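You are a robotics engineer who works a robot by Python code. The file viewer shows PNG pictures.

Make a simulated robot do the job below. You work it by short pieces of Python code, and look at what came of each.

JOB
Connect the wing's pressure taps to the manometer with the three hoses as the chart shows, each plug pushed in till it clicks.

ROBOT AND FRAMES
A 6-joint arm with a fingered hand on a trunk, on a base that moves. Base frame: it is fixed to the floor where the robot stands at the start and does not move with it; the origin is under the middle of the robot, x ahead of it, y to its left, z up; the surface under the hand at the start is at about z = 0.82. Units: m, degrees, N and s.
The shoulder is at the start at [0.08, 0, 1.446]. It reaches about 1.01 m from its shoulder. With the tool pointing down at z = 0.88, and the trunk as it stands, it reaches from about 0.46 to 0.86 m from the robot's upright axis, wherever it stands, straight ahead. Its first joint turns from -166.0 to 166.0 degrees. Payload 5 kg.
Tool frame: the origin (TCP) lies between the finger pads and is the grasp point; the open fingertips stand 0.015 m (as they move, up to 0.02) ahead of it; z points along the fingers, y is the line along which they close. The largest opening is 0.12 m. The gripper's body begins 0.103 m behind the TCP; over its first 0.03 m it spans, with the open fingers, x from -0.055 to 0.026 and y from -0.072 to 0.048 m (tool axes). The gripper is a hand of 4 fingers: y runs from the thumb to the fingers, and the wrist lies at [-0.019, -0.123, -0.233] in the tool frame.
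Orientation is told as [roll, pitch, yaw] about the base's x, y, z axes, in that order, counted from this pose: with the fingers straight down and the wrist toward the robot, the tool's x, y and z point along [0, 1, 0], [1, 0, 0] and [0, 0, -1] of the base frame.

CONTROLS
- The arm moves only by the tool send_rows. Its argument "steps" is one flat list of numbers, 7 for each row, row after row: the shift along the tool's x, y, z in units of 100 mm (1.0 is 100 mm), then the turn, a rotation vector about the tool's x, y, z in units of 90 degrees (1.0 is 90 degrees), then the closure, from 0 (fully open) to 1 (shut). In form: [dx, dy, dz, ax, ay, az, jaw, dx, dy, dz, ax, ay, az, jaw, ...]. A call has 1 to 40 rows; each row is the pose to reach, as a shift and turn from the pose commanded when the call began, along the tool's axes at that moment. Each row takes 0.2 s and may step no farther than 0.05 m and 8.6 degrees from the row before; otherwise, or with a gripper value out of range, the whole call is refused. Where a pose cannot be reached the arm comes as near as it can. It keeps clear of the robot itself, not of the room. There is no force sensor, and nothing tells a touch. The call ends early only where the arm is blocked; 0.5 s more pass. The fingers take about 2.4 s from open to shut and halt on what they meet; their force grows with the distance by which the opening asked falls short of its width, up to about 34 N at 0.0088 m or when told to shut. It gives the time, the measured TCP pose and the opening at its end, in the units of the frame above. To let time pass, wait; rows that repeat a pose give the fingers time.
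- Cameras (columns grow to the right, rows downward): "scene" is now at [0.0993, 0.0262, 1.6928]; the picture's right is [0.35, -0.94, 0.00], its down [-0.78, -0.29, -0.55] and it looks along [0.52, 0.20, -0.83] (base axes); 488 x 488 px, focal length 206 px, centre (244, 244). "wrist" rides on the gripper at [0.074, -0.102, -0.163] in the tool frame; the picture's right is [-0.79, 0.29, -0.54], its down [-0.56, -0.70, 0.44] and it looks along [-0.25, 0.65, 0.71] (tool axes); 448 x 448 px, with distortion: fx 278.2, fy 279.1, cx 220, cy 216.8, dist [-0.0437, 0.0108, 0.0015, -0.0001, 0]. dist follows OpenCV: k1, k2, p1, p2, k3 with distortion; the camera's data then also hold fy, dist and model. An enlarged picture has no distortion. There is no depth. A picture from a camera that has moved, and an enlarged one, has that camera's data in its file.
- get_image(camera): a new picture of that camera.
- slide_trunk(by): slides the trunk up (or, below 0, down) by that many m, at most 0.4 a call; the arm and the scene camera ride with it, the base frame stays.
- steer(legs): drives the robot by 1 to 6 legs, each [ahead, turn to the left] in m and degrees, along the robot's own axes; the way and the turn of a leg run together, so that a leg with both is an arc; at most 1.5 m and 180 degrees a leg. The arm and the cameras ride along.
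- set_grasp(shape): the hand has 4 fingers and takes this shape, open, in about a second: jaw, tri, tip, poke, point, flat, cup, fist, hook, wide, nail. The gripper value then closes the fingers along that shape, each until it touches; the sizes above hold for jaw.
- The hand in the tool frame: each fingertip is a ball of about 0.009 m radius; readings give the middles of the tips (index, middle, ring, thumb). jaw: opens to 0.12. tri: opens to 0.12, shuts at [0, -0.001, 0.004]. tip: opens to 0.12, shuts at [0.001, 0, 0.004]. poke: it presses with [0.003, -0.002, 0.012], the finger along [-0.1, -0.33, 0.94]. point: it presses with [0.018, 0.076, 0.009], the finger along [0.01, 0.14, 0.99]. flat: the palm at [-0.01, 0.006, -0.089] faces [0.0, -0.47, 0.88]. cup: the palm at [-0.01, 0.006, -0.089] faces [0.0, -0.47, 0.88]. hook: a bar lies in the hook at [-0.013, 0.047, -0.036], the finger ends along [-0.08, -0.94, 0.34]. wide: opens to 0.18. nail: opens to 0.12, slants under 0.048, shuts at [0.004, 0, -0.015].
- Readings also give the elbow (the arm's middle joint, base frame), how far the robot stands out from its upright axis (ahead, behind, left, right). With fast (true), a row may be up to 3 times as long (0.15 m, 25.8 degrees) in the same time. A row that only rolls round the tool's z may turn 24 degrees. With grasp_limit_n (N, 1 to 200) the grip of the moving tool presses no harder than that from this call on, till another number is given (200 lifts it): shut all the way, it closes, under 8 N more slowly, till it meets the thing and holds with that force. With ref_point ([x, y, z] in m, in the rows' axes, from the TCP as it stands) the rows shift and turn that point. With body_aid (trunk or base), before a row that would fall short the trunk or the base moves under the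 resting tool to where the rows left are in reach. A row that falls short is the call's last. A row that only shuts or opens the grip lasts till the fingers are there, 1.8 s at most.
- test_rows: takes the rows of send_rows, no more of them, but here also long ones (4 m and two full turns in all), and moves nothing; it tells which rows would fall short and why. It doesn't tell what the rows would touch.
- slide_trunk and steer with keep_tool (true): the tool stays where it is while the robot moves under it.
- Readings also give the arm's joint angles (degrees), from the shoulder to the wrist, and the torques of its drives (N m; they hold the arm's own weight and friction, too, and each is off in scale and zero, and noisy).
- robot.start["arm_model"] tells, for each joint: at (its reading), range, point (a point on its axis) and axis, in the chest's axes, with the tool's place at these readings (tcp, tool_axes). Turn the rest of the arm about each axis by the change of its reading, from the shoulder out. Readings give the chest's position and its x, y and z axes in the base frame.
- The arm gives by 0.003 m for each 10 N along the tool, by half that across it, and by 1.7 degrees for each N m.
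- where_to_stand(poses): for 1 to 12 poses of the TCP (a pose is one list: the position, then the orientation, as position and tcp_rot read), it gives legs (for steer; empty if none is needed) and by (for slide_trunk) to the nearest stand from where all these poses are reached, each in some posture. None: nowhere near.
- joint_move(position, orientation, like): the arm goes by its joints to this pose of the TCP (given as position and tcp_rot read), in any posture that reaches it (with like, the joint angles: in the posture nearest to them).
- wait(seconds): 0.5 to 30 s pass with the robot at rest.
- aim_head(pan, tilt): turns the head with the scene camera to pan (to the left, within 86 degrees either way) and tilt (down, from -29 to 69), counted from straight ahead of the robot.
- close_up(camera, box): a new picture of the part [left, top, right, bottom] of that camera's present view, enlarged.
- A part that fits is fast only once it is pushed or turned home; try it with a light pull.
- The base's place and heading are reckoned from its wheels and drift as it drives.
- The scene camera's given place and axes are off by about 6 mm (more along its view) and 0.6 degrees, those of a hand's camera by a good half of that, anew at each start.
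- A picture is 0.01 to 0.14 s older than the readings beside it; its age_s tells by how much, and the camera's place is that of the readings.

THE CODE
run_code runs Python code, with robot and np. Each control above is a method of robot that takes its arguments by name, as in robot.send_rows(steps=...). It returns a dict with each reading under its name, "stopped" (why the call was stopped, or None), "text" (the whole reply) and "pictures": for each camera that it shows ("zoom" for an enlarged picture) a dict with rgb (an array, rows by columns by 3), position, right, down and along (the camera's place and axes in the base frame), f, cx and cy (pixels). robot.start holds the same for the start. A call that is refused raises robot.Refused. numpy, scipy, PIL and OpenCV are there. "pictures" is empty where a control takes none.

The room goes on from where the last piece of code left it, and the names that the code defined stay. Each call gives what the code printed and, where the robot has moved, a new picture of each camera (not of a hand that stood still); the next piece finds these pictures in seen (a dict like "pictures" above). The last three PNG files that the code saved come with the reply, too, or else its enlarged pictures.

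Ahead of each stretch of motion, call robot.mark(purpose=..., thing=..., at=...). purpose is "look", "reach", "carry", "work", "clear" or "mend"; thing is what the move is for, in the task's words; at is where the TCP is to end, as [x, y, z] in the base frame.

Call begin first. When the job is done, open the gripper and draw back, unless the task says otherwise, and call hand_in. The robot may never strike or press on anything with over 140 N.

Request:
begin()

```text
The code runs in /workdir/runs/start0.
t: 0.0
position: [0.709, 0.0939, 1.1542]
tcp_rot: [0.0, 0.0, 0.0]
finger_gap: 0.1198
shape: jaw
fingertips: [[0.0082, 0.0684, 0.0038], [-0.014, 0.0691, 0.0057], [-0.0363, 0.0696, 0.0002], [-0.0002, -0.069, 0.0019]]
joint angles: [-8.3, 36.4, 0.0, 106.0, -5.2, -105.6, 5.2]
joint torques: [-1.15, 25.54, 0.89, 6.42, -0.11, 0.93, 0.02]
elbow: [0.3491, 0.0391, 1.1426]
trunk travel left (down, up): [-0.725, 0.115]
robot x, y, heading: [-0.0008, -0.0023, 0.2]
stands out: [0.8, 0.296, 0.338, 0.338]
chest position: [0.0009, -0.0004, 1.4464]
chest axes: [[1.0, 0.0, -0.0001], [0.0, 1.0, 0.0], [0.0001, 0.0, 1.0]]
head pan, tilt: [20.7, 56.4]
at 0 s; pictures: scene, wrist
```

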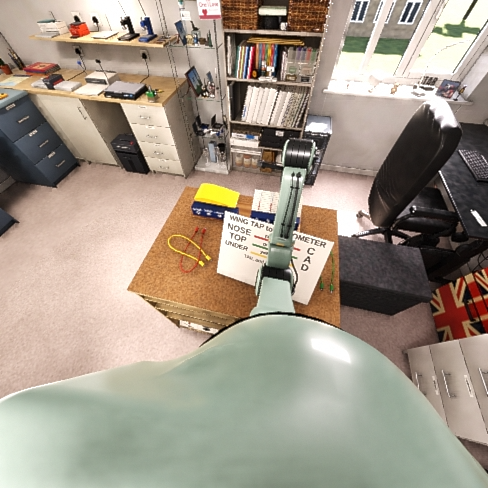

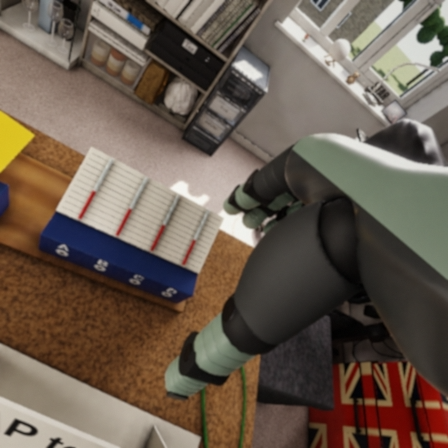

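```python
import json
print(robot.start.keys())
print(robot.start['arm_model'])
for k,v in robot.start['pictures'].items():
    print(k,{a:b for a,b in v.items() if a!='rgb'})
r=robot.close_up(camera='scene',box=[120,160,360,340])
print(r['text'])
r=robot.close_up(camera='scene',box=[210,195,340,310])
r=robot.close_up(camera='scene',box=[155,175,255,280])
```

```text
dict_keys(['stopped', 'text', 't', 'position', 'tcp_rot', 'finger_gap', 'shape', 'fingertips', 'joint angles', 'joint torques', 'elbow', 'trunk travel left (down, up)', 'robot x, y, heading', 'stands out', 'chest position', 'chest axes', 'head pan, tilt', 'pictures', 'arm_model'])
{'at': [-8.3, 36.42, 0.0, 105.99, -5.17, -105.64, 5.25], 'range': [[-164.0, 164.0], [-66.0, 124.0], [0.0, 0.0], [2.0, 147.0], [-164.0, 164.0], [-115.0, 115.0], [-172.0, 172.0]], 'point': [[0.0798, 0.0, 0.1051], [0.0798, 0.0, 0.0001], [0.1516, 0.0104, -0.0982], [0.3499, 0.0394, -0.3045], [0.4459, 0.0534, -0.2419], [0.5854, 0.0737, -0.0587], [0.6275, 0.0738, -0.1146]], 'axis': [[0.0001, 0.0, -1.0], [0.1444, -0.9895, 0.0], [0.0, 0.0, 0.0], [0.1444, -0.9895, 0.0], [0.6035, 0.0881, 0.7925], [0.0731, -0.9958, 0.055], [0.602, 0.0001, -0.7985]], 'slides': [False, False, False, False, False, False, False], 'tcp': [0.7083, 0.0932, -0.2917], 'tool_axes': [[-0.0001, 1.0, 0.0001], [1.0, 0.0001, 0.0002], [0.0002, 0.0001, -1.0]]}
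scene {'position': array([0.0993, 0.0262, 1.6928]), 'right': array([ 0.3542, -0.9352,  0.    ]), 'down': array([-0.7789, -0.295 , -0.5534]), 'along': array([ 0.5176,  0.1961, -0.8329]), 'f': 205.6, 'cx': 244.0, 'cy': 244.0, 'age_s': 0.03}
wrist {'position': array([0.607 , 0.1678, 1.3184]), 'right': array([ 0.2874, -0.7901,  0.5414]), 'down': array([-0.701 , -0.5587, -0.4432]), 'along': array([ 0.6527, -0.252 , -0.7145]), 'f': 278.2, 'cx': 220.0, 'cy': 216.8, 'fy': 279.1, 'dist': array([-0.0437,  0.0108,  0.0015, -0.0001,  0.    ]), 'model': 'radial', 'age_s': 0.026}
2.03 times; it has an f, cx and cy of its own
at 0 s; pictures: 002_zoom.png, 003_zoom.png, 004_zoom.png
```

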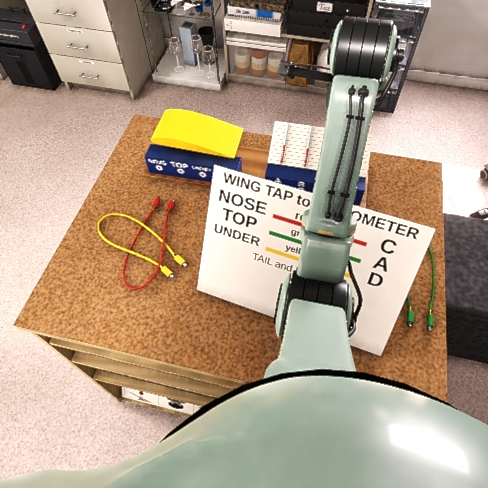

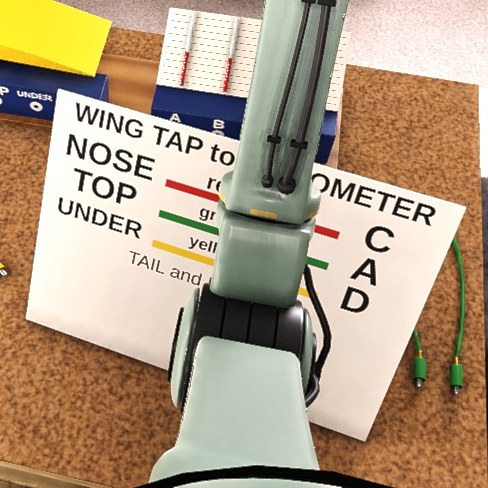

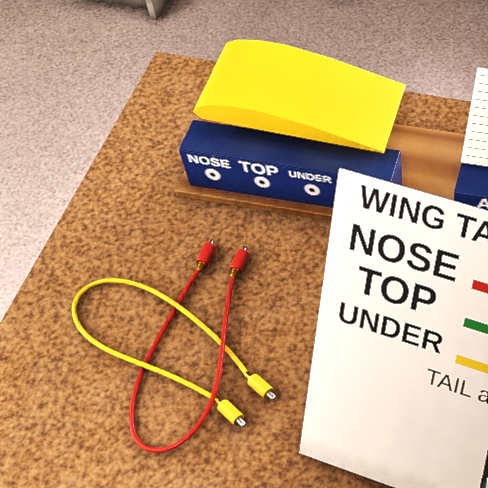

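```python
Z={}
Z['wing']=robot.close_up(camera='scene',box=[186,176,246,236])['pictures']['zoom']
Z['hose']=robot.close_up(camera='scene',box=[160,215,222,277])['pictures']['zoom']
Z['wr']=robot.close_up(camera='wrist',box=[0,100,240,340])['pictures']['zoom']
for k,v in Z.items(): print(k,v['rgb'].shape,{a:b for a,b in v.items() if a!='rgb'})
```

```text
wing (488, 488, 3) {'position': array([0.0993, 0.0262, 1.6928]), 'right': array([ 0.3542, -0.9352,  0.    ]), 'down': array([-0.7789, -0.295 , -0.5534]), 'along': array([ 0.5176,  0.1961, -0.8329]), 'f': 1672.1, 'cx': 471.7, 'cy': 553.1, 'age_s': 0.03}
hose (488, 488, 3) {'position': array([0.0993, 0.0262, 1.6928]), 'right': array([ 0.3542, -0.9352,  0.    ]), 'down': array([-0.7789, -0.295 , -0.5534]), 'along': array([ 0.5176,  0.1961, -0.8329]), 'f': 1618.2, 'cx': 661.2, 'cy': 228.3, 'age_s': 0.03}
wr (448, 448, 3) {'position': array([0.607 , 0.1678, 1.3184]), 'right': array([ 0.2874, -0.7901,  0.5414]), 'down': array([-0.701 , -0.5587, -0.4432]), 'along': array([ 0.6527, -0.252 , -0.7145]), 'f': 504.4, 'cx': 411.3, 'cy': 218.9, 'age_s': 0.026}
at 0 s; pictures: 005_zoom.png, 006_zoom.png, 007_zoom.png
```

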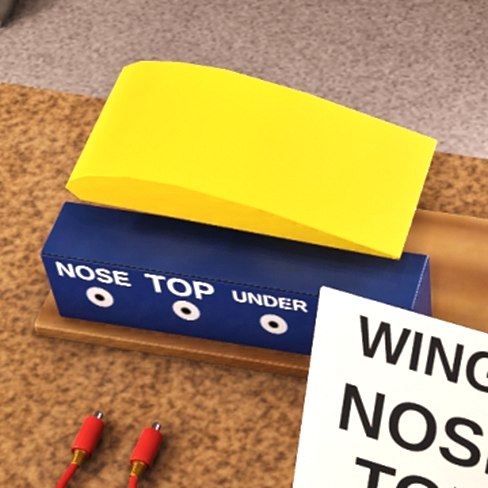

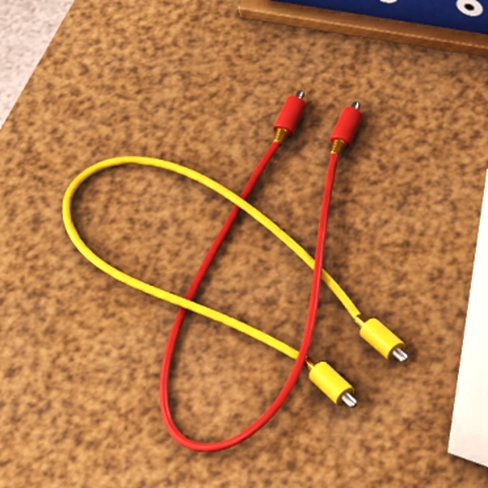

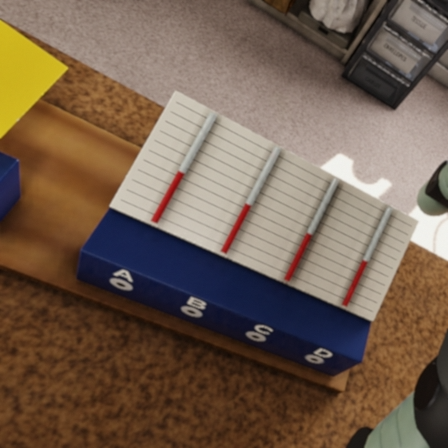

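```python
import cv2
from PIL import Image, ImageDraw
from scipy.spatial.transform import Rotation as Rot
np.set_printoptions(precision=4,suppress=True,linewidth=160)
def ray(p,u,v):
    fy=p.get('fy',p['f'])
    if 'dist' in p and p['dist'] is not None:
        K=np.array([[p['f'],0,p['cx']],[0,fy,p['cy']],[0,0,1.]])
        x,y=cv2.undistortPoints(np.array([[[u,v]]],float),K,np.array(p['dist'],float))[0,0]
    else:
        x,y=(u-p['cx'])/p['f'],(v-p['cy'])/fy
    d=np.array(p['along'])+x*np.array(p['right'])+y*np.array(p['down'])
    return np.array(p['position']),d/np.linalg.norm(d)
def onz(p,u,v,z):
    o,d=ray(p,u,v); return o+d*(z-o[2])/d[2]
def onplane(p,u,v,p0,n):
    o,d=ray(p,u,v); return o+d*np.dot(np.array(p0)-o,n)/np.dot(d,n)
def proj(p,X):
    X=np.array(X)-p['position']
    x,y,z=X@p['right'],X@p['down'],X@p['along']
    x/=z;y/=z
    fy=p.get('fy',p['f'])
    if 'dist' in p and p['dist'] is not None:
        k1,k2,p1,p2,k3=p['dist']; r2=x*x+y*y; s=1+k1*r2+k2*r2*r2+k3*r2**3
        x,y=x*s+2*p1*x*y+p2*(r2+2*x*x), y*s+p1*(r2+2*y*y)+2*p2*x*y
    return np.array([p['cx']+p['f']*x,p['cy']+fy*y])
def tri(obs):
    A=np.zeros((3,3));b=np.zeros(3);L=[]
    for p,u,v in obs:
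        o,d=ray(p,u,v);M=np.eye(3)-np.outer(d,d);A+=M;b+=M@o;L.append((o,M))
    X=np.linalg.solve(A,b)
    return X,[round(float(np.linalg.norm(M@(X-o))),4) for o,M in L]
S0=robot.start['pictures']['scene'];W0=robot.start['pictures']['wrist']
for n,(u,v) in dict(redL_tip=(301,91),redL_front=(296,99),redL_back=(284,130),redR_tip=(357,102),redR_front=(352,109),redR_back=(342,140),
   y1tip=(406,358),y1f=(394,349),y1b=(366,326),y2tip=(354,403),y2f=(342,393),y2b=(315,370),ybend=(66,205),rbend=(205,447)).items():
    print(n,onz(Z['hose'],u,v,0.828))
for n,(u,v) in dict(baseFL=(36,330),baseFR=(308,374)).items(): print(n,onz(Z['wing'],u,v,0.82))
for n,(u,v) in dict(tNL=(127,290),tFL=(185,187),tFR=(337,210),tNR=(340,330),chartBL=(217,273),chartBR=(308,304),g1=(322,288),g2=(332,290)).items(): print(n,onz(S0,u,v,0.82))
Z['chart']=robot.close_up(camera='scene',box=[240,180,340,280])['pictures']['zoom']
Z['man']=robot.close_up(camera='scene',box=[240,180,290,230])['pictures']['zoom']
Z['green']=robot.close_up(camera='scene',box=[290,230,360,300])['pictures']['zoom']
```

```text
redL_tip [0.6548 0.4986 0.828 ]
redL_front [0.6474 0.4985 0.828 ]
redL_back [0.6212 0.4936 0.828 ]
redR_tip [0.6598 0.4587 0.828 ]
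redR_front [0.6532 0.4591 0.828 ]
redR_back [0.6275 0.4536 0.828 ]
y1tip [0.4929 0.3416 0.828 ]
y1f [0.496  0.3512 0.828 ]
y1b [0.5045 0.3745 0.828 ]
y2tip [0.4541 0.3573 0.828 ]
y2f [0.4576 0.3671 0.828 ]
y2b [0.4659 0.3896 0.828 ]
ybend [0.5171 0.5968 0.828 ]
rbend [0.397  0.4262 0.828 ]
baseFL [0.7078 0.5771 0.82  ]
baseFR [0.7383 0.3864 0.82  ]
tNL [0.2286 0.6304 0.82  ]
tFL [0.911  0.7279 0.82  ]
tFR [ 1.0489 -0.1835  0.82  ]
tNR [ 0.3922 -0.2723  0.82  ]
chartBL [0.4454 0.2919 0.82  ]
chartBR [ 0.4509 -0.1328  0.82  ]
g1 [ 0.5445 -0.1773  0.82  ]
g2 [ 0.5508 -0.2203  0.82  ]
at 0 s; pictures: 008_zoom.png, 009_zoom.png, 010_zoom.png
```

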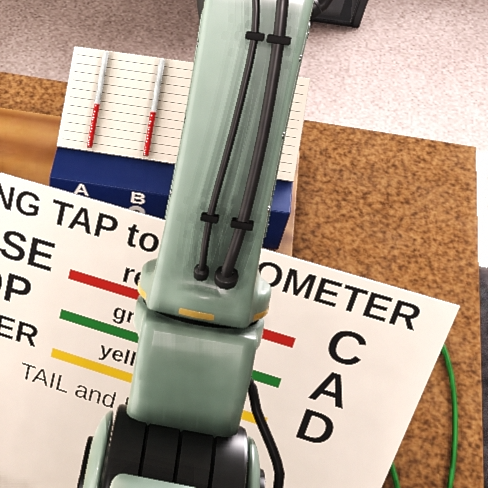

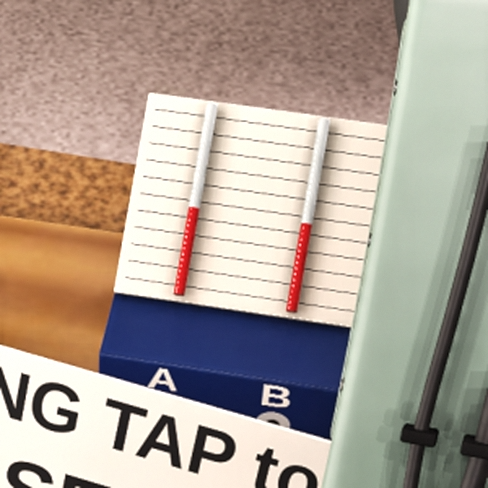

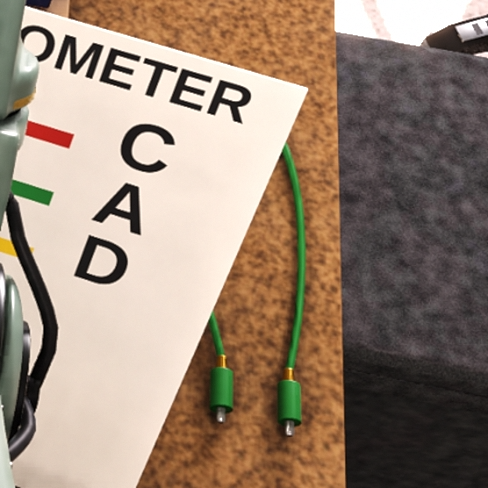

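```python
Z['wr2']=robot.close_up(camera='wrist',box=[0,228,260,448])['pictures']['zoom']
Z['wr3']=robot.close_up(camera='wrist',box=[30,180,210,320])['pictures']['zoom']
Z['ch']=robot.close_up(camera='scene',box=[210,195,340,310])['pictures']['zoom']
for k in ['wr2','wr3','ch']: print(k,Z[k]['rgb'].shape)
# chart corners: rectangle fit
from scipy.optimize import least_squares
px=dict(TL=(58,89),TR=(465,207),BR=(364,440),BL=(26,319))
def corners(q,zb):
    x,y,yaw,tilt,w,h=q
    l=np.array([-np.sin(yaw),np.cos(yaw),0]);f=np.array([np.cos(yaw),np.sin(yaw),0])
    up=f*np.sin(tilt)+np.array([0,0,np.cos(tilt)])
    c=np.array([x,y,zb])
    return dict(TL=c+l*w/2+up*h,TR=c-l*w/2+up*h,BR=c-l*w/2,BL=c+l*w/2)
for zb in [0.82,0.85,0.9]:
    s=least_squares(lambda q:np.concatenate([proj(Z['ch'],corners(q,zb)[k])-px[k] for k in px]),[0.45,0.08,0,0.5,0.42,0.25])
    print(zb,s.x,np.degrees(s.x[2:4]),s.cost,corners(s.x,zb))
```

```text
wr2 (448, 448, 3)
wr3 (448, 448, 3)
ch (488, 488, 3)
0.82 [ 0.4469  0.0825 -0.0019  0.5173  0.4224  0.3039] [-0.1096 29.6394] 0.5098932861108375 {'TL': array([0.5976, 0.2934, 1.0841]), 'TR': array([ 0.5968, -0.129 ,  1.0841]), 'BR': array([ 0.4465, -0.1287,  0.82  ]), 'BL': array([0.4473, 0.2937, 0.82  ])}
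0.85 [ 0.4349  0.0805 -0.0019  0.5173  0.4079  0.2934] [-0.1096 29.6394] 0.5098932861109182 {'TL': array([0.5804, 0.2842, 1.105 ]), 'TR': array([ 0.5797, -0.1237,  1.105 ]), 'BR': array([ 0.4345, -0.1234,  0.85  ]), 'BL': array([0.4353, 0.2845, 0.85  ])}
0.9 [ 0.415   0.0773 -0.0019  0.5173  0.3837  0.276 ] [-0.1096 29.6394] 0.50989328611087 {'TL': array([0.5519, 0.2689, 1.1399]), 'TR': array([ 0.5512, -0.1148,  1.1399]), 'BR': array([ 0.4147, -0.1145,  0.9   ]), 'BL': array([0.4154, 0.2692, 0.9   ])}
at 0 s; pictures: 011_zoom.png, 012_zoom.png, 013_zoom.png
```

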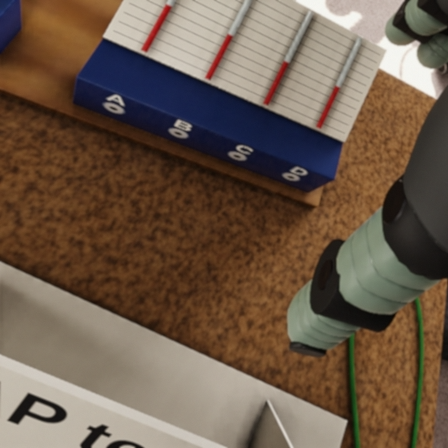

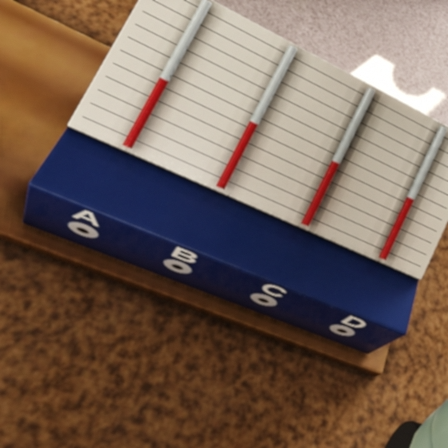

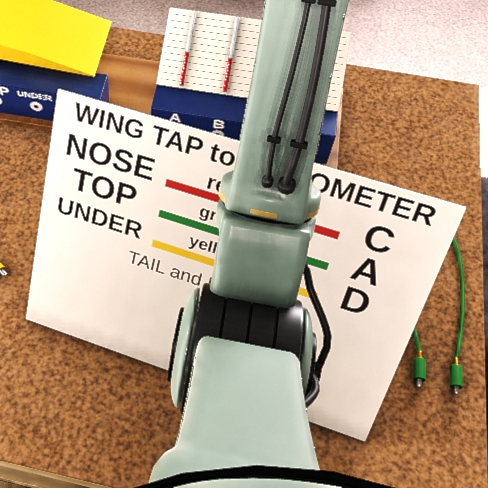

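```python
# chart top edge in wrist zoom
for (u,v) in [(0,355),(100,398),(215,447)]:
    o,d=ray(Z['wr2'],u,v)
    # intersect with plane through scene cam and top edge
    s0=Z['ch']['position'];a=np.array([0.5976,0.2934,1.0841]);b=np.array([0.5968,-0.129,1.0841])
    n=np.cross(a-s0,b-s0);print('top',onplane(Z['wr2'],u,v,s0,n))
for (u,v) in [(0,262),(346,420),(268,401)]:
    print('foot',onz(Z['wr2'],u,v,0.825))
print('man TL',tri([(Z['man'],149,93),(Z['wr'],177,92)]))
print('man scale BL',tri([(Z['man'],114,293),(Z['wr'],110,208)]))
print('man box TL',tri([(Z['man'],101,355),(Z['wr'],82,250)]))
print('A letter',tri([(Z['man'],163,381),(Z['wr3'],87,217)]))
print('B letter',tri([(Z['man'],275,396),(Z['wr3'],184,254)]))
print('tubeA bottom',tri([(Z['man'],179,294),(Z['wr3'],128,146)]))
print('tubeB bottom',tri([(Z['man'],292,311),(Z['wr3'],221,186)]))
print('wing TE far',tri([(Z['wing'],437,140),(Z['wr'],67,69)]))
print('wing box far TR',tri([(Z['wing'],429,256),(Z['wr'],18,160)]))
print('base FR',onz(Z['wr3'],383,375,0.82),onz(Z['wr3'],0,245,0.82))
print('green',onz(Z['wr2'],352,335,0.823),onz(Z['wr2'],356,447,0.823),onz(Z['wr2'],420,302,0.823),onz(Z['wr2'],415,447,0.823))
for n,(u,v) in dict(g1tip=(220,422),g1f=(221,406),g1b=(222,371),g2tip=(289,436),g2f=(290,419),g2b=(290,383),gv=(286,147),gm=(301,250)).items(): print(n,onz(Z['green'],u,v,0.828))
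```

```text
top [0.5991 0.172  1.082 ]
top [0.5982 0.1342 1.083 ]
top [0.5971 0.0857 1.0842]
foot [0.6405 0.2179 0.825 ]
foot [ 0.6372 -0.1181  0.825 ]
foot [ 0.6272 -0.0354  0.825 ]
man TL (array([0.9123, 0.275 , 0.9429]), [0.0049, 0.0049])
man scale BL (array([0.8148, 0.2594, 0.8885]), [0.0054, 0.0054])
man box TL (array([0.7751, 0.253 , 0.8831]), [0.0059, 0.0059])
A letter (array([0.7809, 0.2193, 0.8684]), [0.0057, 0.0057])
B letter (array([0.7934, 0.1595, 0.8653]), [0.0052, 0.0052])
tubeA bottom (array([0.8262, 0.2263, 0.8876]), [0.0054, 0.0054])
tubeB bottom (array([0.8419, 0.1658, 0.8795]), [0.0048, 0.0048])
wing TE far (array([0.8814, 0.3512, 0.9215]), [0.0052, 0.0052])
wing box far TR (array([0.8051, 0.3289, 0.8943]), [0.0062, 0.0062])
base FR [ 0.8053 -0.0129  0.82  ] [0.7554 0.26   0.82  ]
green [ 0.7042 -0.0993  0.823 ] [ 0.6217 -0.1376  0.823 ] [ 0.7663 -0.1735  0.823 ] [ 0.6398 -0.2048  0.823 ]
g1tip [ 0.528  -0.1755  0.828 ]
g1f [ 0.5389 -0.1744  0.828 ]
g1b [ 0.5629 -0.1713  0.828 ]
g2tip [ 0.534  -0.2174  0.828 ]
g2f [ 0.5456 -0.2165  0.828 ]
g2b [ 0.5701 -0.2132  0.828 ]
gv [ 0.7496 -0.1869  0.828 ]
gm [ 0.6699 -0.2074  0.828 ]
at 0 s; pictures: none, as the robot has not moved
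```

```python
AM=robot.start['arm_model']
JA=np.array(AM['axis']);JP=np.array(AM['point']);J0=np.array(AM['at']);JR=np.array(AM['range'])
TC0=np.array(AM['tcp']);TR0=np.array(AM['tool_axes']).T
R0=np.array([[0,1,0],[1,0,0],[0,0,-1.]]).T
def Rof(rpy): return Rot.from_euler('xyz',rpy,degrees=True).as_matrix()@R0
def rpyof(R): return Rot.from_matrix(R@R0.T).as_euler('xyz',degrees=True)
def fk(q):
    R=np.eye(3);t=np.zeros(3);pts=[]
    for i in range(7):
        pts.append(R@JP[i]+t)
        if i==2: continue
        Ri=Rot.from_rotvec(JA[i]/np.linalg.norm(JA[i])*np.radians(q[i]-J0[i])).as_matrix()
        t=t+R@(JP[i]-Ri@JP[i]);R=R@Ri
    return R@TC0+t,R@TR0,np.array(pts)
IDX=[0,1,3,4,5,6]
def chestT(ch):
    x,y,z,h=ch
    return Rot.from_euler('z',h,degrees=True).as_matrix(),np.array([x,y,z])
def ik(p,R,ch,q0=None):
    Rc,tc=chestT(ch);pl=Rc.T@(np.array(p)-tc);Rl=Rc.T@R
    q0=J0.copy() if q0 is None else np.array(q0,float)
    def f(x):
        q=np.zeros(7);q[IDX]=x;a,b,_=fk(q)
        return np.concatenate([(a-pl)*1000,Rot.from_matrix(b@Rl.T).as_rotvec()*200])
    s=least_squares(f,np.clip(q0[IDX],JR[IDX,0]+.01,JR[IDX,1]-.01),bounds=(JR[IDX,0],JR[IDX,1]))
    q=np.zeros(7);q[IDX]=s.x
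    return q,np.sqrt(2*s.cost),(Rc@fk(q)[2].T).T+tc
for e in [2,10,20,30,40,50,60,80]:
    q=J0.copy();q[3]=e;P=fk(q)[2]
    sw=P[5]-P[1];fa=P[5]-P[4]
    print(e,np.linalg.norm(sw),np.degrees(np.arccos(sw@fa/np.linalg.norm(sw)/np.linalg.norm(fa))))
for n,(u,v) in dict(ped=(180,326),ped2=(222,336),shelf=(255,178),cab=(340,310),cabF=(338,237),draw=(430,350)).items(): print(n,onz(S0,u,v,0.0))
for P in ([[0.9,0.5,0.86,0,0,0]],[[1.0,0.3,0.86,0,0,0]],[[1.0,0.1,0.86,0,0,-81]],[[0.715,0.53,0.86,0,0,-81]],[[0.785,0.04,0.86,0,0,-81]]):
    try: print(P,robot.where_to_stand(poses=P)['text'])
    except Exception as e: print(e)
Z['ped']=robot.close_up(camera='scene',box=[120,260,260,360])['pictures']['zoom']
```

```text
2 0.7483447435325741 1.0894234971988104
10 0.751034542511964 5.446623607740366
20 0.7492923827515824 10.89238187877597
30 0.7418933943512299 16.343634507920317
40 0.7288952774273748 21.807515566306165
50 0.7103995358403865 27.29196236338757
60 0.6865509406269376 32.80628922798055
80 0.6235862913154004 43.973754122382005
ped [0.2547 0.62   0.    ]
ped2 [0.3048 0.2834 0.    ]
shelf [2.1314 0.6482 0.    ]
cab [ 0.8245 -0.5354  0.    ]
cabF [ 1.5675 -0.4343  0.    ]
draw [ 0.76  -1.188  0.   ]
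[[0.9, 0.5, 0.86, 0, 0, 0]] legs: None
by: None
[[1.0, 0.3, 0.86, 0, 0, 0]] legs: None
by: None
[[1.0, 0.1, 0.86, 0, 0, -81]] legs: None
by: None
[[0.715, 0.53, 0.86, 0, 0, -81]] legs: [[0.0, 81.3], [0.9865, 0.0], [0.0, -81.3]]
by: -0.2
[[0.785, 0.04, 0.86, 0, 0, -81]] legs: [[0.0, -90.0], [-0.075, 0.0], [0.0, 90.0]]
by: -0.3
at 0 s; pictures: scene, wrist, 019_zoom.png
```

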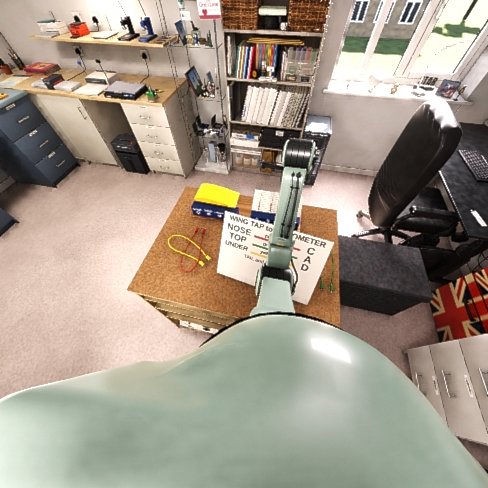

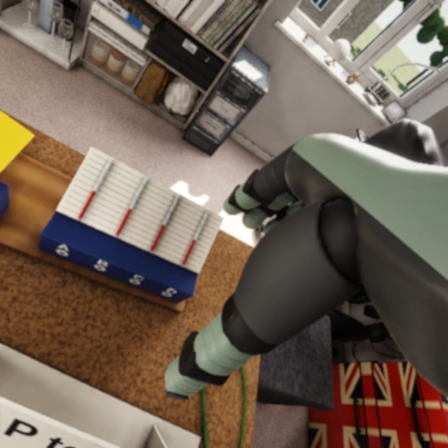

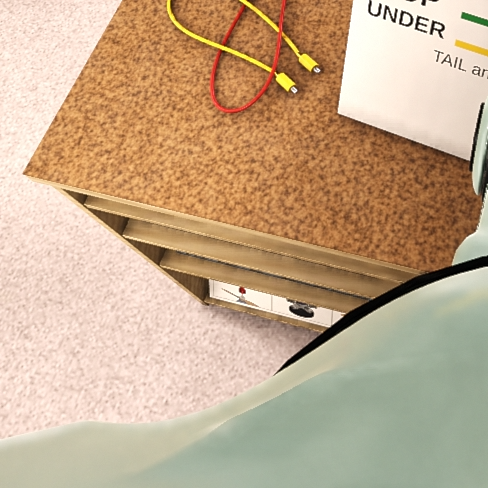

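```python
# socket estimates: panel plane from base board + box
th=np.radians(10.0);D=np.array([np.cos(th),np.sin(th),0]);Lf=np.array([-np.sin(th),np.cos(th),0]);UP=np.array([0,0,1.])
for z in [0.845,0.85,0.855,0.86]:
    print(z,[onz(Z['wing'],u,v,z) for u,v in [(100,297),(186,310),(274,324)]])
    print('  ',[onz(Z['wr3'],u,v,z) for u,v in [(83,230),(177,267),(264,299),(342,330)]])
def segdist(a,b,c,d,n=40):
    s=np.linspace(0,1,n)[:,None];A=a+(b-a)*s
    t=np.clip((A-c)@(d-c)/np.dot(d-c,d-c),0,1)[:,None]
    return np.linalg.norm(A-(c+t*(d-c)),axis=1).min()
CT=(np.array([0.598,0.293,1.084]),np.array([0.597,-0.129,1.084]))
def plugR(roll,lean=0,d=D):
    # tool x along d, z down; roll>0 brings wrist from the left to above; lean>0 wrist back
    x=d/np.linalg.norm(d);z=-UP;y=np.cross(z,x);R=np.array([x,y,z]).T
    return Rot.from_rotvec(x*np.radians(roll)).as_matrix()@R@Rot.from_rotvec([0,np.radians(lean),0]).as_matrix()
WR=np.array([-0.019,-0.123,-0.233]);CAM=np.array([0.074,-0.102,-0.163])
print(plugR(28)@WR,plugR(0,10)@WR)
SK=dict(A=np.array([0.779,0.219,0.855]),C=np.array([0.80,0.10,0.855]),D=np.array([0.81,0.04,0.855]))
for k in SK:
  for bx,by in [(0,0),(0.04,0.0),(-0.01,0.2)]:
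    for roll in [0,12,28]:
        out=[]
        for cz in [1.3,1.35,1.4,1.45,1.5]:
            r_=[]
            for back in [0.014,0.04]:
                q,e,P=ik(SK[k]-D*back,plugR(roll),(bx,by,cz,0))
                r_.append('%3.0f/%3.0f%s'%(q[3],1000*segdist(P[4],P[5],*CT),'!' if e>1 else ' '))
            out.append(' '.join(r_))
        print(k,bx,by,roll,' | '.join(out))
```

```text
0.845 [array([0.7318, 0.5352, 0.845 ]), array([0.7419, 0.4755, 0.845 ]), array([0.7515, 0.4149, 0.845 ])]
   [array([0.7801, 0.2246, 0.845 ]), array([0.7894, 0.163 , 0.845 ]), array([0.8002, 0.1012, 0.845 ]), array([0.8094, 0.0395, 0.845 ])]
0.85 [array([0.7281, 0.5322, 0.85  ]), array([0.7381, 0.4729, 0.85  ]), array([0.7477, 0.4126, 0.85  ])]
   [array([0.7783, 0.224 , 0.85  ]), array([0.7874, 0.1631, 0.85  ]), array([0.7982, 0.1019, 0.85  ]), array([0.8072, 0.0409, 0.85  ])]
0.855 [array([0.7244, 0.5292, 0.855 ]), array([0.7343, 0.4702, 0.855 ]), array([0.7438, 0.4103, 0.855 ])]
   [array([0.7764, 0.2234, 0.855 ]), array([0.7855, 0.1631, 0.855 ]), array([0.7961, 0.1026, 0.855 ]), array([0.8051, 0.0422, 0.855 ])]
0.86 [array([0.7206, 0.5262, 0.86  ]), array([0.7305, 0.4676, 0.86  ]), array([0.74 , 0.408, 0.86 ])]
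   [array([0.7746, 0.2228, 0.86  ]), array([0.7836, 0.1632, 0.86  ]), array([0.7941, 0.1033, 0.86  ]), array([0.803 , 0.0436, 0.86  ])]
[-0.0186 -0.0041  0.2635] [-0.0796  0.1109  0.2262]
A 0 0 0  12/ 28!  37/  3  |  12/ 37!  21/ 22  |  12/ 43!  12/ 37! |  12/ 48!  12/ 42! |  12/ 51!  12/ 44!
A 0 0 12  33/ 16   48/  2  |  12/ 55   40/ 19  |  12/ 62!  24/ 45  |  12/ 66!  12/ 62! |  12/ 68!  12/ 63!
A 0 0 28  44/  9   56/  3  |  34/ 33   49/ 17  |  12/ 74!  39/ 38  |  12/ 79!  14/ 73  |  12/ 80!  12/ 77!
A 0.04 0.0 0  44/ 13   55/ 21  |  32/ 12   47/  5  |  12/ 47!  35/ 16  |  12/ 54!  12/ 46! |  12/ 58!  12/ 50!
A 0.04 0.0 12  53/ 11   63/ 14  |  46/ 10   57/  1  |  35/ 36   48/ 20  |  12/ 73!  36/ 42  |  12/ 77!  12/ 70!
A 0.04 0.0 28  60/ 14   69/ 16  |  54/  6   64/  2  |  46/ 29   57/ 18  |  32/ 59   47/ 39  |  12/ 91!  30/ 66 
A -0.01 0.2 0  54/ 28   64/ 31  |  46/ 16   57/ 20  |  34/ 25   48/ 16  |  12/ 54!  34/ 29  |  12/ 56!  12/ 51!
A -0.01 0.2 12  56/ 11   66/ 14  |  49/  8   60/  1  |  39/ 30   52/ 17  |  12/ 71   40/ 36  |  12/ 73!  12/ 68!
A -0.01 0.2 28  54/  5   64/  9  |  48/ 16   58/  8  |  37/ 40   51/ 25  |  12/ 82!  39/ 47  |  12/ 84!  12/ 81!
C 0 0 0  38/  7   52/ 20  |  23/ 25   43/  2  |  12/ 50!  29/ 24  |  12/ 56!  12/ 50! |  12/ 60!  12/ 53!
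C 0 0 12  45/  3   56/ 11  |  35/ 24   50/  7  |  12/ 68!  40/ 29  |  12/ 74!  14/ 68  |  12/ 77!  12/ 73!
C 0 0 28  47/  3   58/  8  |  38/ 27   52/ 11  |  21/ 66   42/ 34  |  12/ 86!  26/ 65  |  12/ 89!  12/ 85!
C 0.04 0.0 0  57/ 32   66/ 35  |  49/ 11   59/ 19  |  38/ 16   51/  1  |  12/ 62!  38/ 24  |  12/ 67!  12/ 60!
C 0.04 0.0 12  61/ 25   70/ 26  |  55/  4   64/ 10  |  46/ 21   57/ 10  |  32/ 52   47/ 31  |  12/ 87!  30/ 60 
C 0.04 0.0 28  63/ 23   71/ 25  |  57/  3   66/  7  |  49/ 24   59/ 13  |  37/ 54   50/ 36  |  12/ 99!  36/ 63 
C -0.01 0.2 0  51/ 23   61/ 28  |  42/  1   54/ 12  |  27/ 30   44/  7  |  12/ 56!  27/ 34  |  12/ 59!  12/ 54!
C -0.01 0.2 12  49/  7   60/ 14  |  41/ 16   53/  4  |  26/ 48   44/ 24  |  12/ 74!  28/ 51  |  12/ 76!  12/ 73!
C -0.01 0.2 28  40/ 12   53/  2  |  29/ 41   46/ 19  |  12/ 77!  34/ 44  |  12/ 83!  12/ 80! |  12/ 86!  12/ 82!
D 0 0 0  42/ 13   54/ 25  |  30/ 16   47/  5  |  12/ 53!  34/ 19  |  12/ 59!  12/ 54! |  12/ 63!  12/ 57!
D 0 0 12  46/  4   57/ 14  |  37/ 22   51/  6  |  12/ 71   41/ 28  |  12/ 77!  20/ 64  |  12/ 80!  12/ 76!
D 0 0 28  44/  4   56/  8  |  35/ 32   50/ 13  |  12/ 81!  40/ 37  |  12/ 88!  19/ 76  |  12/ 91!  12/ 88!
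D 0.04 0.0 0  59/ 37   68/ 40  |  52/ 15   62/ 23  |  42/ 11   54/  3  |  22/ 51   42/ 21  |  12/ 71!  12/ 65 
D 0.04 0.0 12  62/ 28   70/ 30  |  56/  6   65/ 13  |  48/ 19   58/  8  |  34/ 51   48/ 30  |  12/ 90!  32/ 60 
D 0.04 0.0 28  61/ 23   70/ 27  |  56/  0   65/  8  |  47/ 26   58/ 14  |  34/ 60   48/ 38  |  12/102!  33/ 69 
D -0.01 0.2 0  45/ 17   57/ 26  |  35/  9   49/  8  |  12/ 52!  38/ 15  |  12/ 57!  12/ 53! |  12/ 60!  12/ 55!
D -0.01 0.2 12  41/  4   53/  9  |  30/ 32   46/ 11  |  12/ 69!  34/ 36  |  12/ 74!  12/ 71! |  12/ 76!  12/ 72!
D -0.01 0.2 28  20/ 44   42/ 12  |  12/ 69!  32/ 37  |  12/ 77!  12/ 74! |  12/ 82!  12/ 79! |  12/ 85!  12/ 81!
at 0 s; pictures: none, as the robot has not moved
```

```python
robot.mark(purpose='reach',thing='green hose plug',at=[0.551,-0.173,0.83])
r=robot.set_grasp(shape='nail');print(r['text'])
ST=r
def rows_to(cur_p,cur_R,poses,jaws):
    out=[]
    for (p,R),j in zip(poses,jaws):
        dp=cur_R.T@(np.array(p)-cur_p)/0.1
        dr=Rot.from_matrix(cur_R.T@R).as_rotvec()/(np.pi/2)
        out+=list(dp)+list(dr)+[j]
    return [float(x) for x in out]
p0=np.array(r['position']);Rc=Rof(r['tcp_rot'])
th=np.radians(9.0);D=np.array([np.cos(th),np.sin(th),0]);Lf=np.array([-np.sin(th),np.cos(th),0])
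for back in [0.04,0.014]:
    t=robot.test_rows(steps=rows_to(p0,Rc,[(SK['A']-D*back,plugR(28,0,D))],[0]));print({k:v for k,v in t.items() if k!='pictures'})
for x in [0.86,0.88,0.90,0.92,0.94,0.96,0.98]:
    print(x,robot.where_to_stand(poses=[[x,0.1,0.86,0,0,0]])['text'].replace('\n',' '))
```

```text
t: 0.9
position: [0.7089, 0.0939, 1.1543]
tcp_rot: [0.0, 0.0, 0.0]
finger_gap: 0.1156
shape: nail
fingertips: [[0.0001, 0.0638, 0.0052], [-0.0124, -0.0038, -0.0502], [-0.0336, -0.008, -0.0635], [-0.0001, -0.0702, 0.0022]]
joint angles: [-8.3, 36.4, 0.0, 106.0, -5.2, -105.6, 5.3]
joint torques: [-1.32, 26.11, 0.48, 6.1, -0.09, 0.9, -0.1]
elbow: [0.3491, 0.0391, 1.1426]
trunk travel left (down, up): [-0.725, 0.115]
robot x, y, heading: [-0.0008, -0.0023, 0.2]
stands out: [0.785, 0.296, 0.338, 0.338]
chest position: [0.0007, -0.0004, 1.4464]
chest axes: [[1.0, 0.0, 0.0], [0.0, 1.0, 0.0], [0.0, 0.0, 1.0]]
head pan, tilt: [20.7, 56.4]
{'stopped': None, 'text': 'every row is in reach\nfingertips at the last pose, as now bent (base frame): [[0.748, 0.159, 0.82], [0.73, 0.19, 0.901], [0.71, 0.185, 0.914], [0.729, 0.274, 0.886]]', 'every row is in reach': '', 'fingertips at the last pose, as now bent (base frame)': [[0.748, 0.159, 0.82], [0.73, 0.19, 0.901], [0.71, 0.185, 0.914], [0.729, 0.274, 0.886]]}
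{'stopped': None, 'text': 'would fall short: row 1 (row 1: the arm is stretched; short by 0.023 m and 6.0 degrees; the last pose is in reach with the trunk moved by -0.05 m; with body_aid the robot looks for a place from which the rows are in reach)\nfingertips at the last pose, as now bent (base frame): [[0.773, 0.163, 0.82], [0.756, 0.195, 0.901], [0.736, 0.189, 0.914], [0.755, 0.278, 0.886]]', 'would fall short': 'row 1 (row 1: the arm is stretched; short by 0.023 m and 6.0 degrees; the last pose is in reach with the trunk moved by -0.05 m; with body_aid the robot looks for a place from which the rows are in reach)', 'fingertips at the last pose, as now bent (base frame)': [[0.773, 0.163, 0.82], [0.756, 0.195, 0.901], [0.736, 0.189, 0.914], [0.755, 0.278, 0.886]]}
0.86 legs: [] by: -0.3
0.88 legs: [] by: -0.3
0.9 legs: [] by: -0.3
0.92 legs: None by: None
0.94 legs: None by: None
0.96 legs: None by: None
0.98 legs: None by: None
at 1 s; pictures: scene, wrist
```

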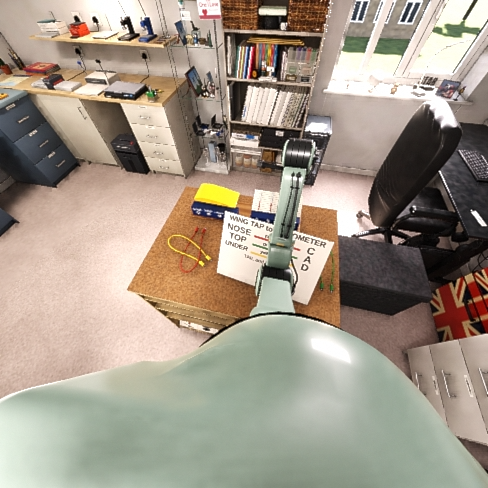

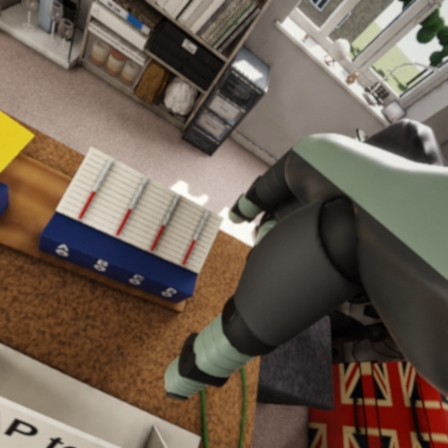

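```python
def uv(P): P=np.array(P);return np.array([P@D,P@Lf,P[2]])
Z['room1']=robot.close_up(camera='scene',box=[300,80,488,268])['pictures']['zoom']
Z['room2']=robot.close_up(camera='scene',box=[0,40,240,280])['pictures']['zoom']
Z['room3']=robot.close_up(camera='wrist',box=[60,0,360,300])['pictures']['zoom']
for n,(u,v) in dict(deskdrawR=(186,177),deskdrawL=(150,169),glassL=(196,172),glassR=(228,176),shelf=(255,180),pc=(312,185),bin=(136,173),bluecab=(52,187),bluecab2=(78,163),chairwheel=(359,213),chairwheel2=(358,235),left=(18,222)).items(): print(n,uv(onz(S0,u,v,0.0)))
```

```text
deskdrawR [2.0483 1.1625 0.    ]
deskdrawL [2.1042 1.6794 0.    ]
glassL [2.1681 1.0716 0.    ]
glassR [2.175  0.6485 0.    ]
shelf [2.1691 0.3002 0.    ]
pc [ 2.2197 -0.3976  0.    ]
bin [1.9923 1.8186 0.    ]
bluecab [1.5419 2.6861 0.    ]
bluecab2 [2.0261 2.6809 0.    ]
chairwheel [ 1.861  -0.9143  0.    ]
chairwheel2 [ 1.5475 -0.8746  0.    ]
left [0.9892 2.6514 0.    ]
at 1 s; pictures: 032_zoom.png, 033_zoom.png, 034_zoom.png
```

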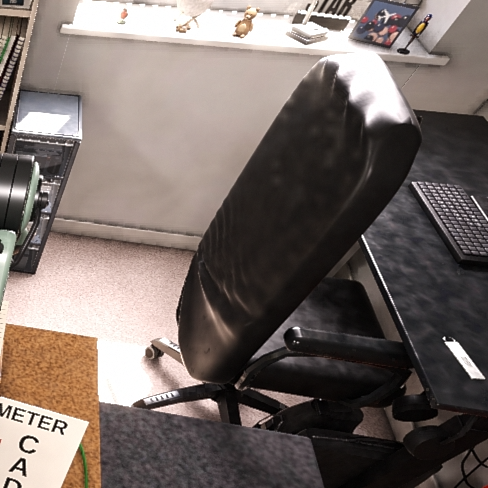

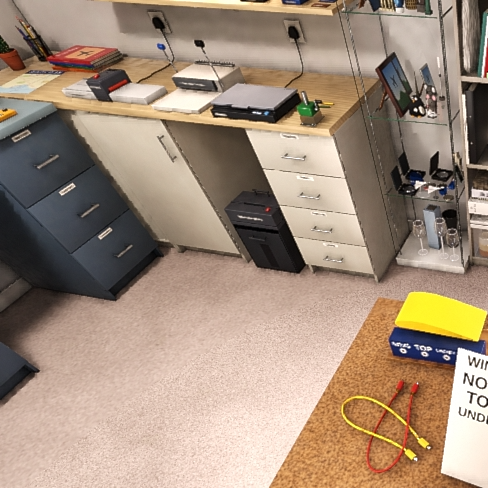

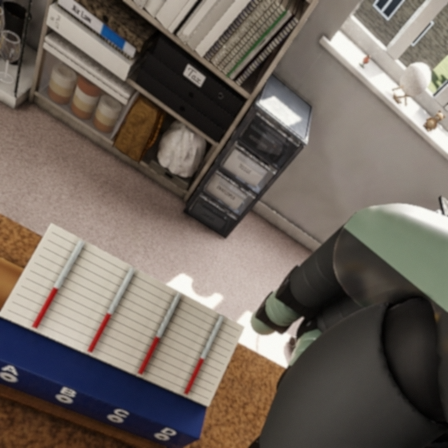

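```python
import pickle,os
from scipy.ndimage import map_coordinates
PICS={}
def state(r):
    global ST
    ST={k:v for k,v in r.items() if k!='pictures'}
    return ST
state(ST)
def snap(name,cam,box=None):
    if box is None: r=robot.get_image(camera=cam);p=r['pictures'][cam]
    else: r=robot.close_up(camera=cam,box=[float(b) for b in box]);p=r['pictures']['zoom']
    p=dict(p);p['cam']=cam;p['st']=dict(ST);PICS[name]=p
    return p
# keep sharp start views of the ports
snap('s0_wing','scene',[180,170,261,251]);snap('s0_man','scene',[240,175,321,256])
snap('w0_man1','wrist',[30,200,130,300]);snap('w0_man2','wrist',[110,230,210,330]);snap('w0_man','wrist',[20,130,240,350])
robot.mark(purpose='reach',thing='red hose plug, by way of the far side of the table',at=[0.634,0.496,0.83])
r=robot.steer(legs=[[-0.14,35]]);print(r['text'])
r=robot.aim_head(pan=-35,tilt=46);state(r);print(r['text'])
s=snap('s1','scene');w=snap('w1','wrist')
c=proj(s,[0.52,0.08,0.95]);print(c)
snap('s1_chart','scene',[c[0]-70,c[1]-70,c[0]+70,c[1]+70])
c=proj(w,[0.74,0.44,0.86]);print(c)
snap('w1_wing','wrist',[c[0]-65,c[1]-65,c[0]+65,c[1]+65])
c=proj(w,[0.64,0.48,0.83]);print(c)
snap('w1_red','wrist',[c[0]-37,c[1]-37,c[0]+37,c[1]+37]);
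```

```text
t: 3.3
position: [0.3923, 0.4396, 1.1533]
tcp_rot: [0.0, 0.0, 34.9]
finger_gap: 0.1156
shape: nail
fingertips: [[0.0001, 0.0638, 0.0052], [-0.0121, -0.0044, -0.0556], [-0.0326, -0.0084, -0.065], [-0.0001, -0.0702, 0.0022]]
joint angles: [-8.3, 36.3, 0.0, 106.1, -5.2, -105.6, 5.2]
joint torques: [-0.56, 26.16, 0.93, 6.42, -0.05, 0.79, -0.06]
elbow: [0.1277, 0.1914, 1.1426]
trunk travel left (down, up): [-0.725, 0.115]
robot x, y, heading: [-0.1321, -0.0429, 35.0]
stands out: [0.785, 0.296, 0.338, 0.338]
chest position: [-0.1345, -0.0418, 1.447]
chest axes: [[0.8208, 0.5713, -0.0006], [-0.5713, 0.8208, 0.0003], [0.0007, 0.0001, 1.0]]
head pan, tilt: [20.7, 56.4]
t: 5.0
position: [0.3914, 0.4395, 1.1535]
tcp_rot: [0.0, 0.0, 34.9]
finger_gap: 0.1156
shape: nail
fingertips: [[0.0001, 0.0638, 0.0052], [-0.0121, -0.0044, -0.0556], [-0.0326, -0.0084, -0.065], [-0.0001, -0.0702, 0.0022]]
joint angles: [-8.3, 36.4, 0.0, 106.1, -5.2, -105.7, 5.2]
joint torques: [-0.78, 26.0, 0.33, 6.77, -0.23, 0.92, -0.07]
elbow: [0.1277, 0.1914, 1.1426]
trunk travel left (down, up): [-0.725, 0.115]
robot x, y, heading: [-0.132, -0.0428, 35.1]
stands out: [0.784, 0.296, 0.338, 0.338]
chest position: [-0.1365, -0.0414, 1.4469]
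chest axes: [[0.8206, 0.5715, -0.0001], [-0.5715, 0.8206, 0.0], [0.0001, 0.0001, 1.0]]
head pan, tilt: [-35.1, 45.9]
[220.3509 273.9907]
[253.4285 253.3492]
[207.951  257.7819]
at 5 s; pictures: scene, wrist, 044_zoom.png, 045_zoom.png, 046_zoom.png
```

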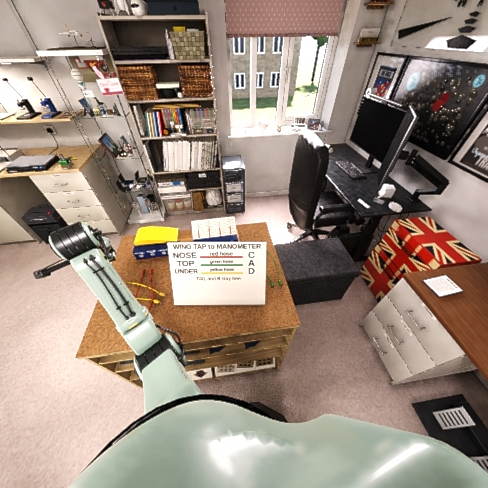

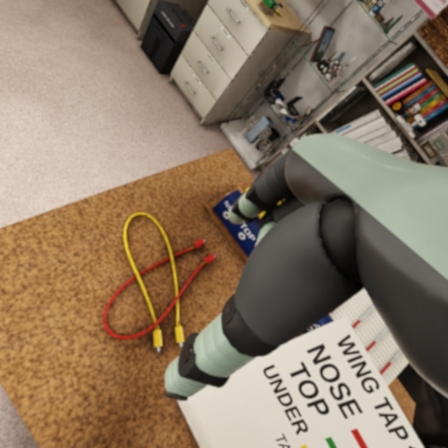

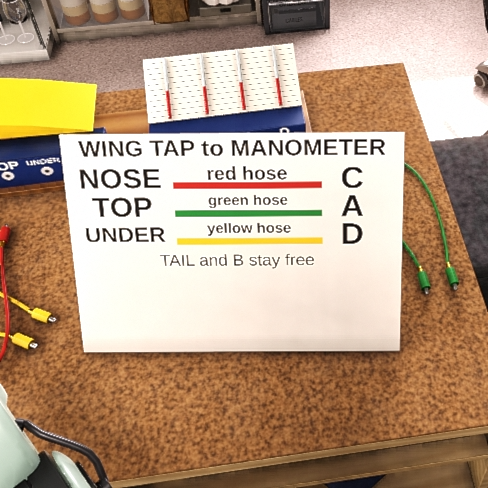

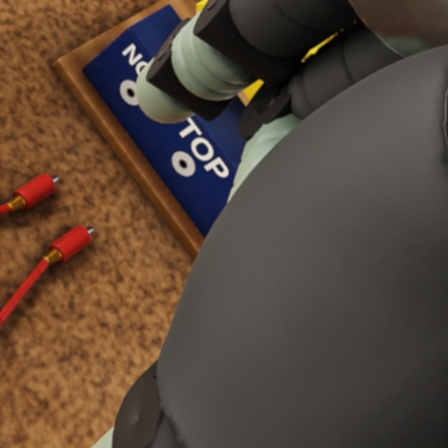

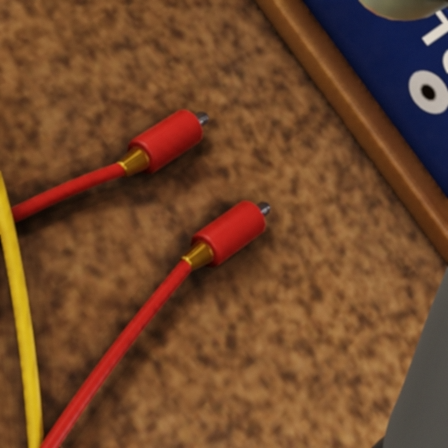

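```python
c=proj(PICS['w1'],[0.73,0.5,0.855]);snap('w1_wing2','wrist',[c[0]-37,c[1]-37,c[0]+37,c[1]+37])
c=proj(PICS['w1'],[0.48,0.37,0.83]);snap('w1_yel','wrist',[c[0]-37,c[1]-37,c[0]+37,c[1]+37])
c=proj(PICS['s1'],[0.74,0.47,0.86]);snap('s1_wing','scene',[c[0]-40,c[1]-40,c[0]+41,c[1]+41])
r=robot.steer(legs=[[0,64],[0.59,0],[0.72,-90],[0.1,0]]);state(r);print(r['text'])
s=snap('s2','scene');w=snap('w2','wrist')
def zoomat(name,cam,P,half,ref=None):
    ref=ref or snap('_tmp',cam)
    c=proj(ref,P);n=ref['rgb'].shape[0]
    c=np.clip(np.round(c),half,n-half)
    return snap(name,cam,[c[0]-half,c[1]-half,c[0]+half,c[1]+half])
zoomat('s2_all','scene',[0.72,0.25,0.85],90,s)
zoomat('s2_wing','scene',[0.73,0.44,0.85],40,s)
zoomat('s2_man','scene',[0.79,0.13,0.85],40,s);
```

```text
t: 17.9
position: [0.9166, 1.2984, 1.1524]
tcp_rot: [0.0, 0.0, 8.8]
finger_gap: 0.1156
shape: nail
fingertips: [[0.0001, 0.0638, 0.0052], [-0.0121, -0.0044, -0.0556], [-0.0326, -0.0084, -0.065], [-0.0001, -0.0702, 0.0022]]
joint angles: [-8.3, 36.3, 0.0, 106.1, -5.2, -105.7, 5.2]
joint torques: [-0.8, 26.08, 0.42, 6.58, -0.19, 0.86, -0.07]
elbow: [0.571, 1.1918, 1.1425]
trunk travel left (down, up): [-0.725, 0.115]
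robot x, y, heading: [0.232, 1.0997, 8.7]
stands out: [0.783, 0.296, 0.338, 0.338]
chest position: [0.2323, 1.0984, 1.4453]
chest axes: [[0.9883, 0.1527, 0.0005], [-0.1527, 0.9883, -0.0002], [-0.0006, 0.0001, 1.0]]
head pan, tilt: [-35.1, 45.9]
cut short: leg 3
at 18 s; pictures: scene, wrist, 054_zoom.png, 055_zoom.png, 056_zoom.png
```

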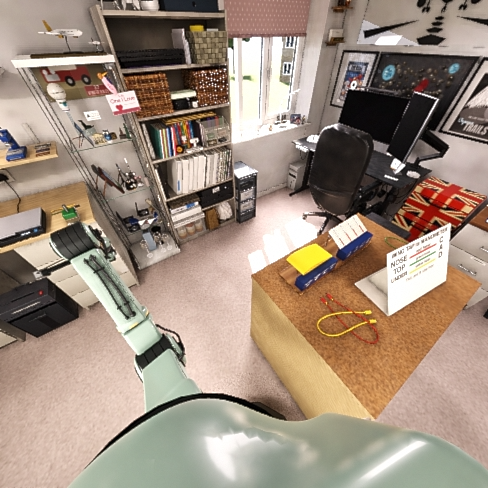

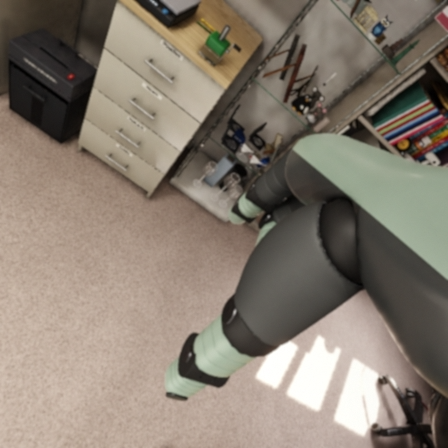

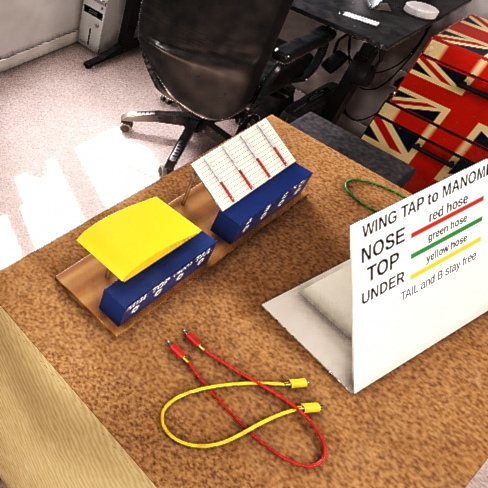

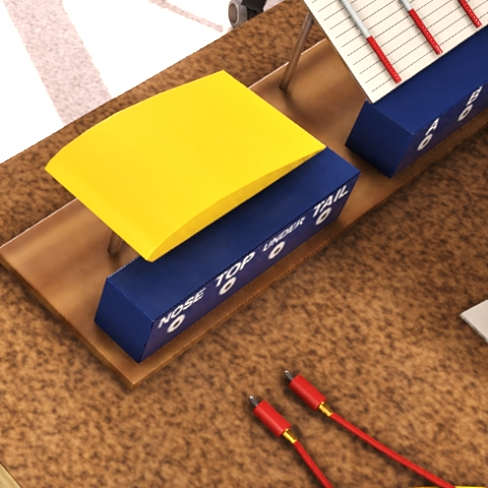

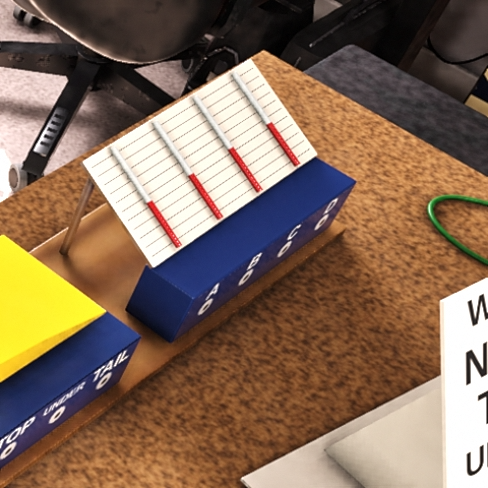

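```python
print(ST['stopped'],{k:v for k,v in ST.items() if 'cut' in k})
s=PICS['s2']
for n,(u,v) in dict(tFL=(251,276),tNL=(374,418),tNR=(483,280),tFR=(372,212)).items(): print(n,uv(onz(s,u,v,0.82)))
for n,(u,v) in dict(cabFL=(251,336),wheel1=(305,217),wheel2=(322,236),shelfL=(178,246),shelfR=(236,222),glass=(140,268)).items(): print(n,uv(onz(s,u,v,0.0)))
print('chair top',tri([(s,345,125),(PICS['s1'],308,133),(S0,437,100)]))
print(uv(tri([(s,345,125),(PICS['s1'],308,133),(S0,437,100)])[0]))
for z in [0.1,0.2,0.3,0.4]:
    print(z,[np.array(ST['chest axes'])@(onz(s,u,v,z)-np.array([*ST['robot x, y, heading'][:2],0])) for u,v in [(250,402),(270,407),(287,420)]])
snap('s2_base','scene',[200,360,320,480]);
snap('s2_chair','scene',[240,110,400,270]);
```

```text
None {'cut short': 'leg 3'}
tFL [0.9901 0.6081 0.82  ]
tNL [0.3    0.6153 0.82  ]
tNR [ 0.2815 -0.3501  0.82  ]
tFR [ 0.9353 -0.4183  0.82  ]
cabFL [0.9738 0.5954 0.    ]
wheel1 [ 1.7901 -0.9033  0.    ]
wheel2 [ 1.418  -0.7981  0.    ]
shelfL [2.2611 0.6802 0.    ]
shelfR [ 2.2327 -0.0997 -0.    ]
glass [ 2.191   1.1271 -0.    ]
chair top (array([ 1.6537, -0.5085,  1.1823]), [0.0072, 0.0079, 0.0144])
[ 1.5538 -0.761   1.1823]
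0.1 [array([ 0.2281, -0.186 ,  0.0998]), array([ 0.1376, -0.2723,  0.0999]), array([ 0.0327, -0.3157,  0.0999])]
0.2 [array([ 0.2201, -0.1776,  0.1998]), array([ 0.1351, -0.2584,  0.1999]), array([ 0.0368, -0.2992,  0.1999])]
0.3 [array([ 0.212 , -0.1691,  0.2998]), array([ 0.1327, -0.2446,  0.2999]), array([ 0.0409, -0.2826,  0.2999])]
0.4 [array([ 0.204 , -0.1606,  0.3999]), array([ 0.1303, -0.2307,  0.3999]), array([ 0.045 , -0.266 ,  0.3999])]
at 18 s; pictures: 058_zoom.png, 059_zoom.png
```

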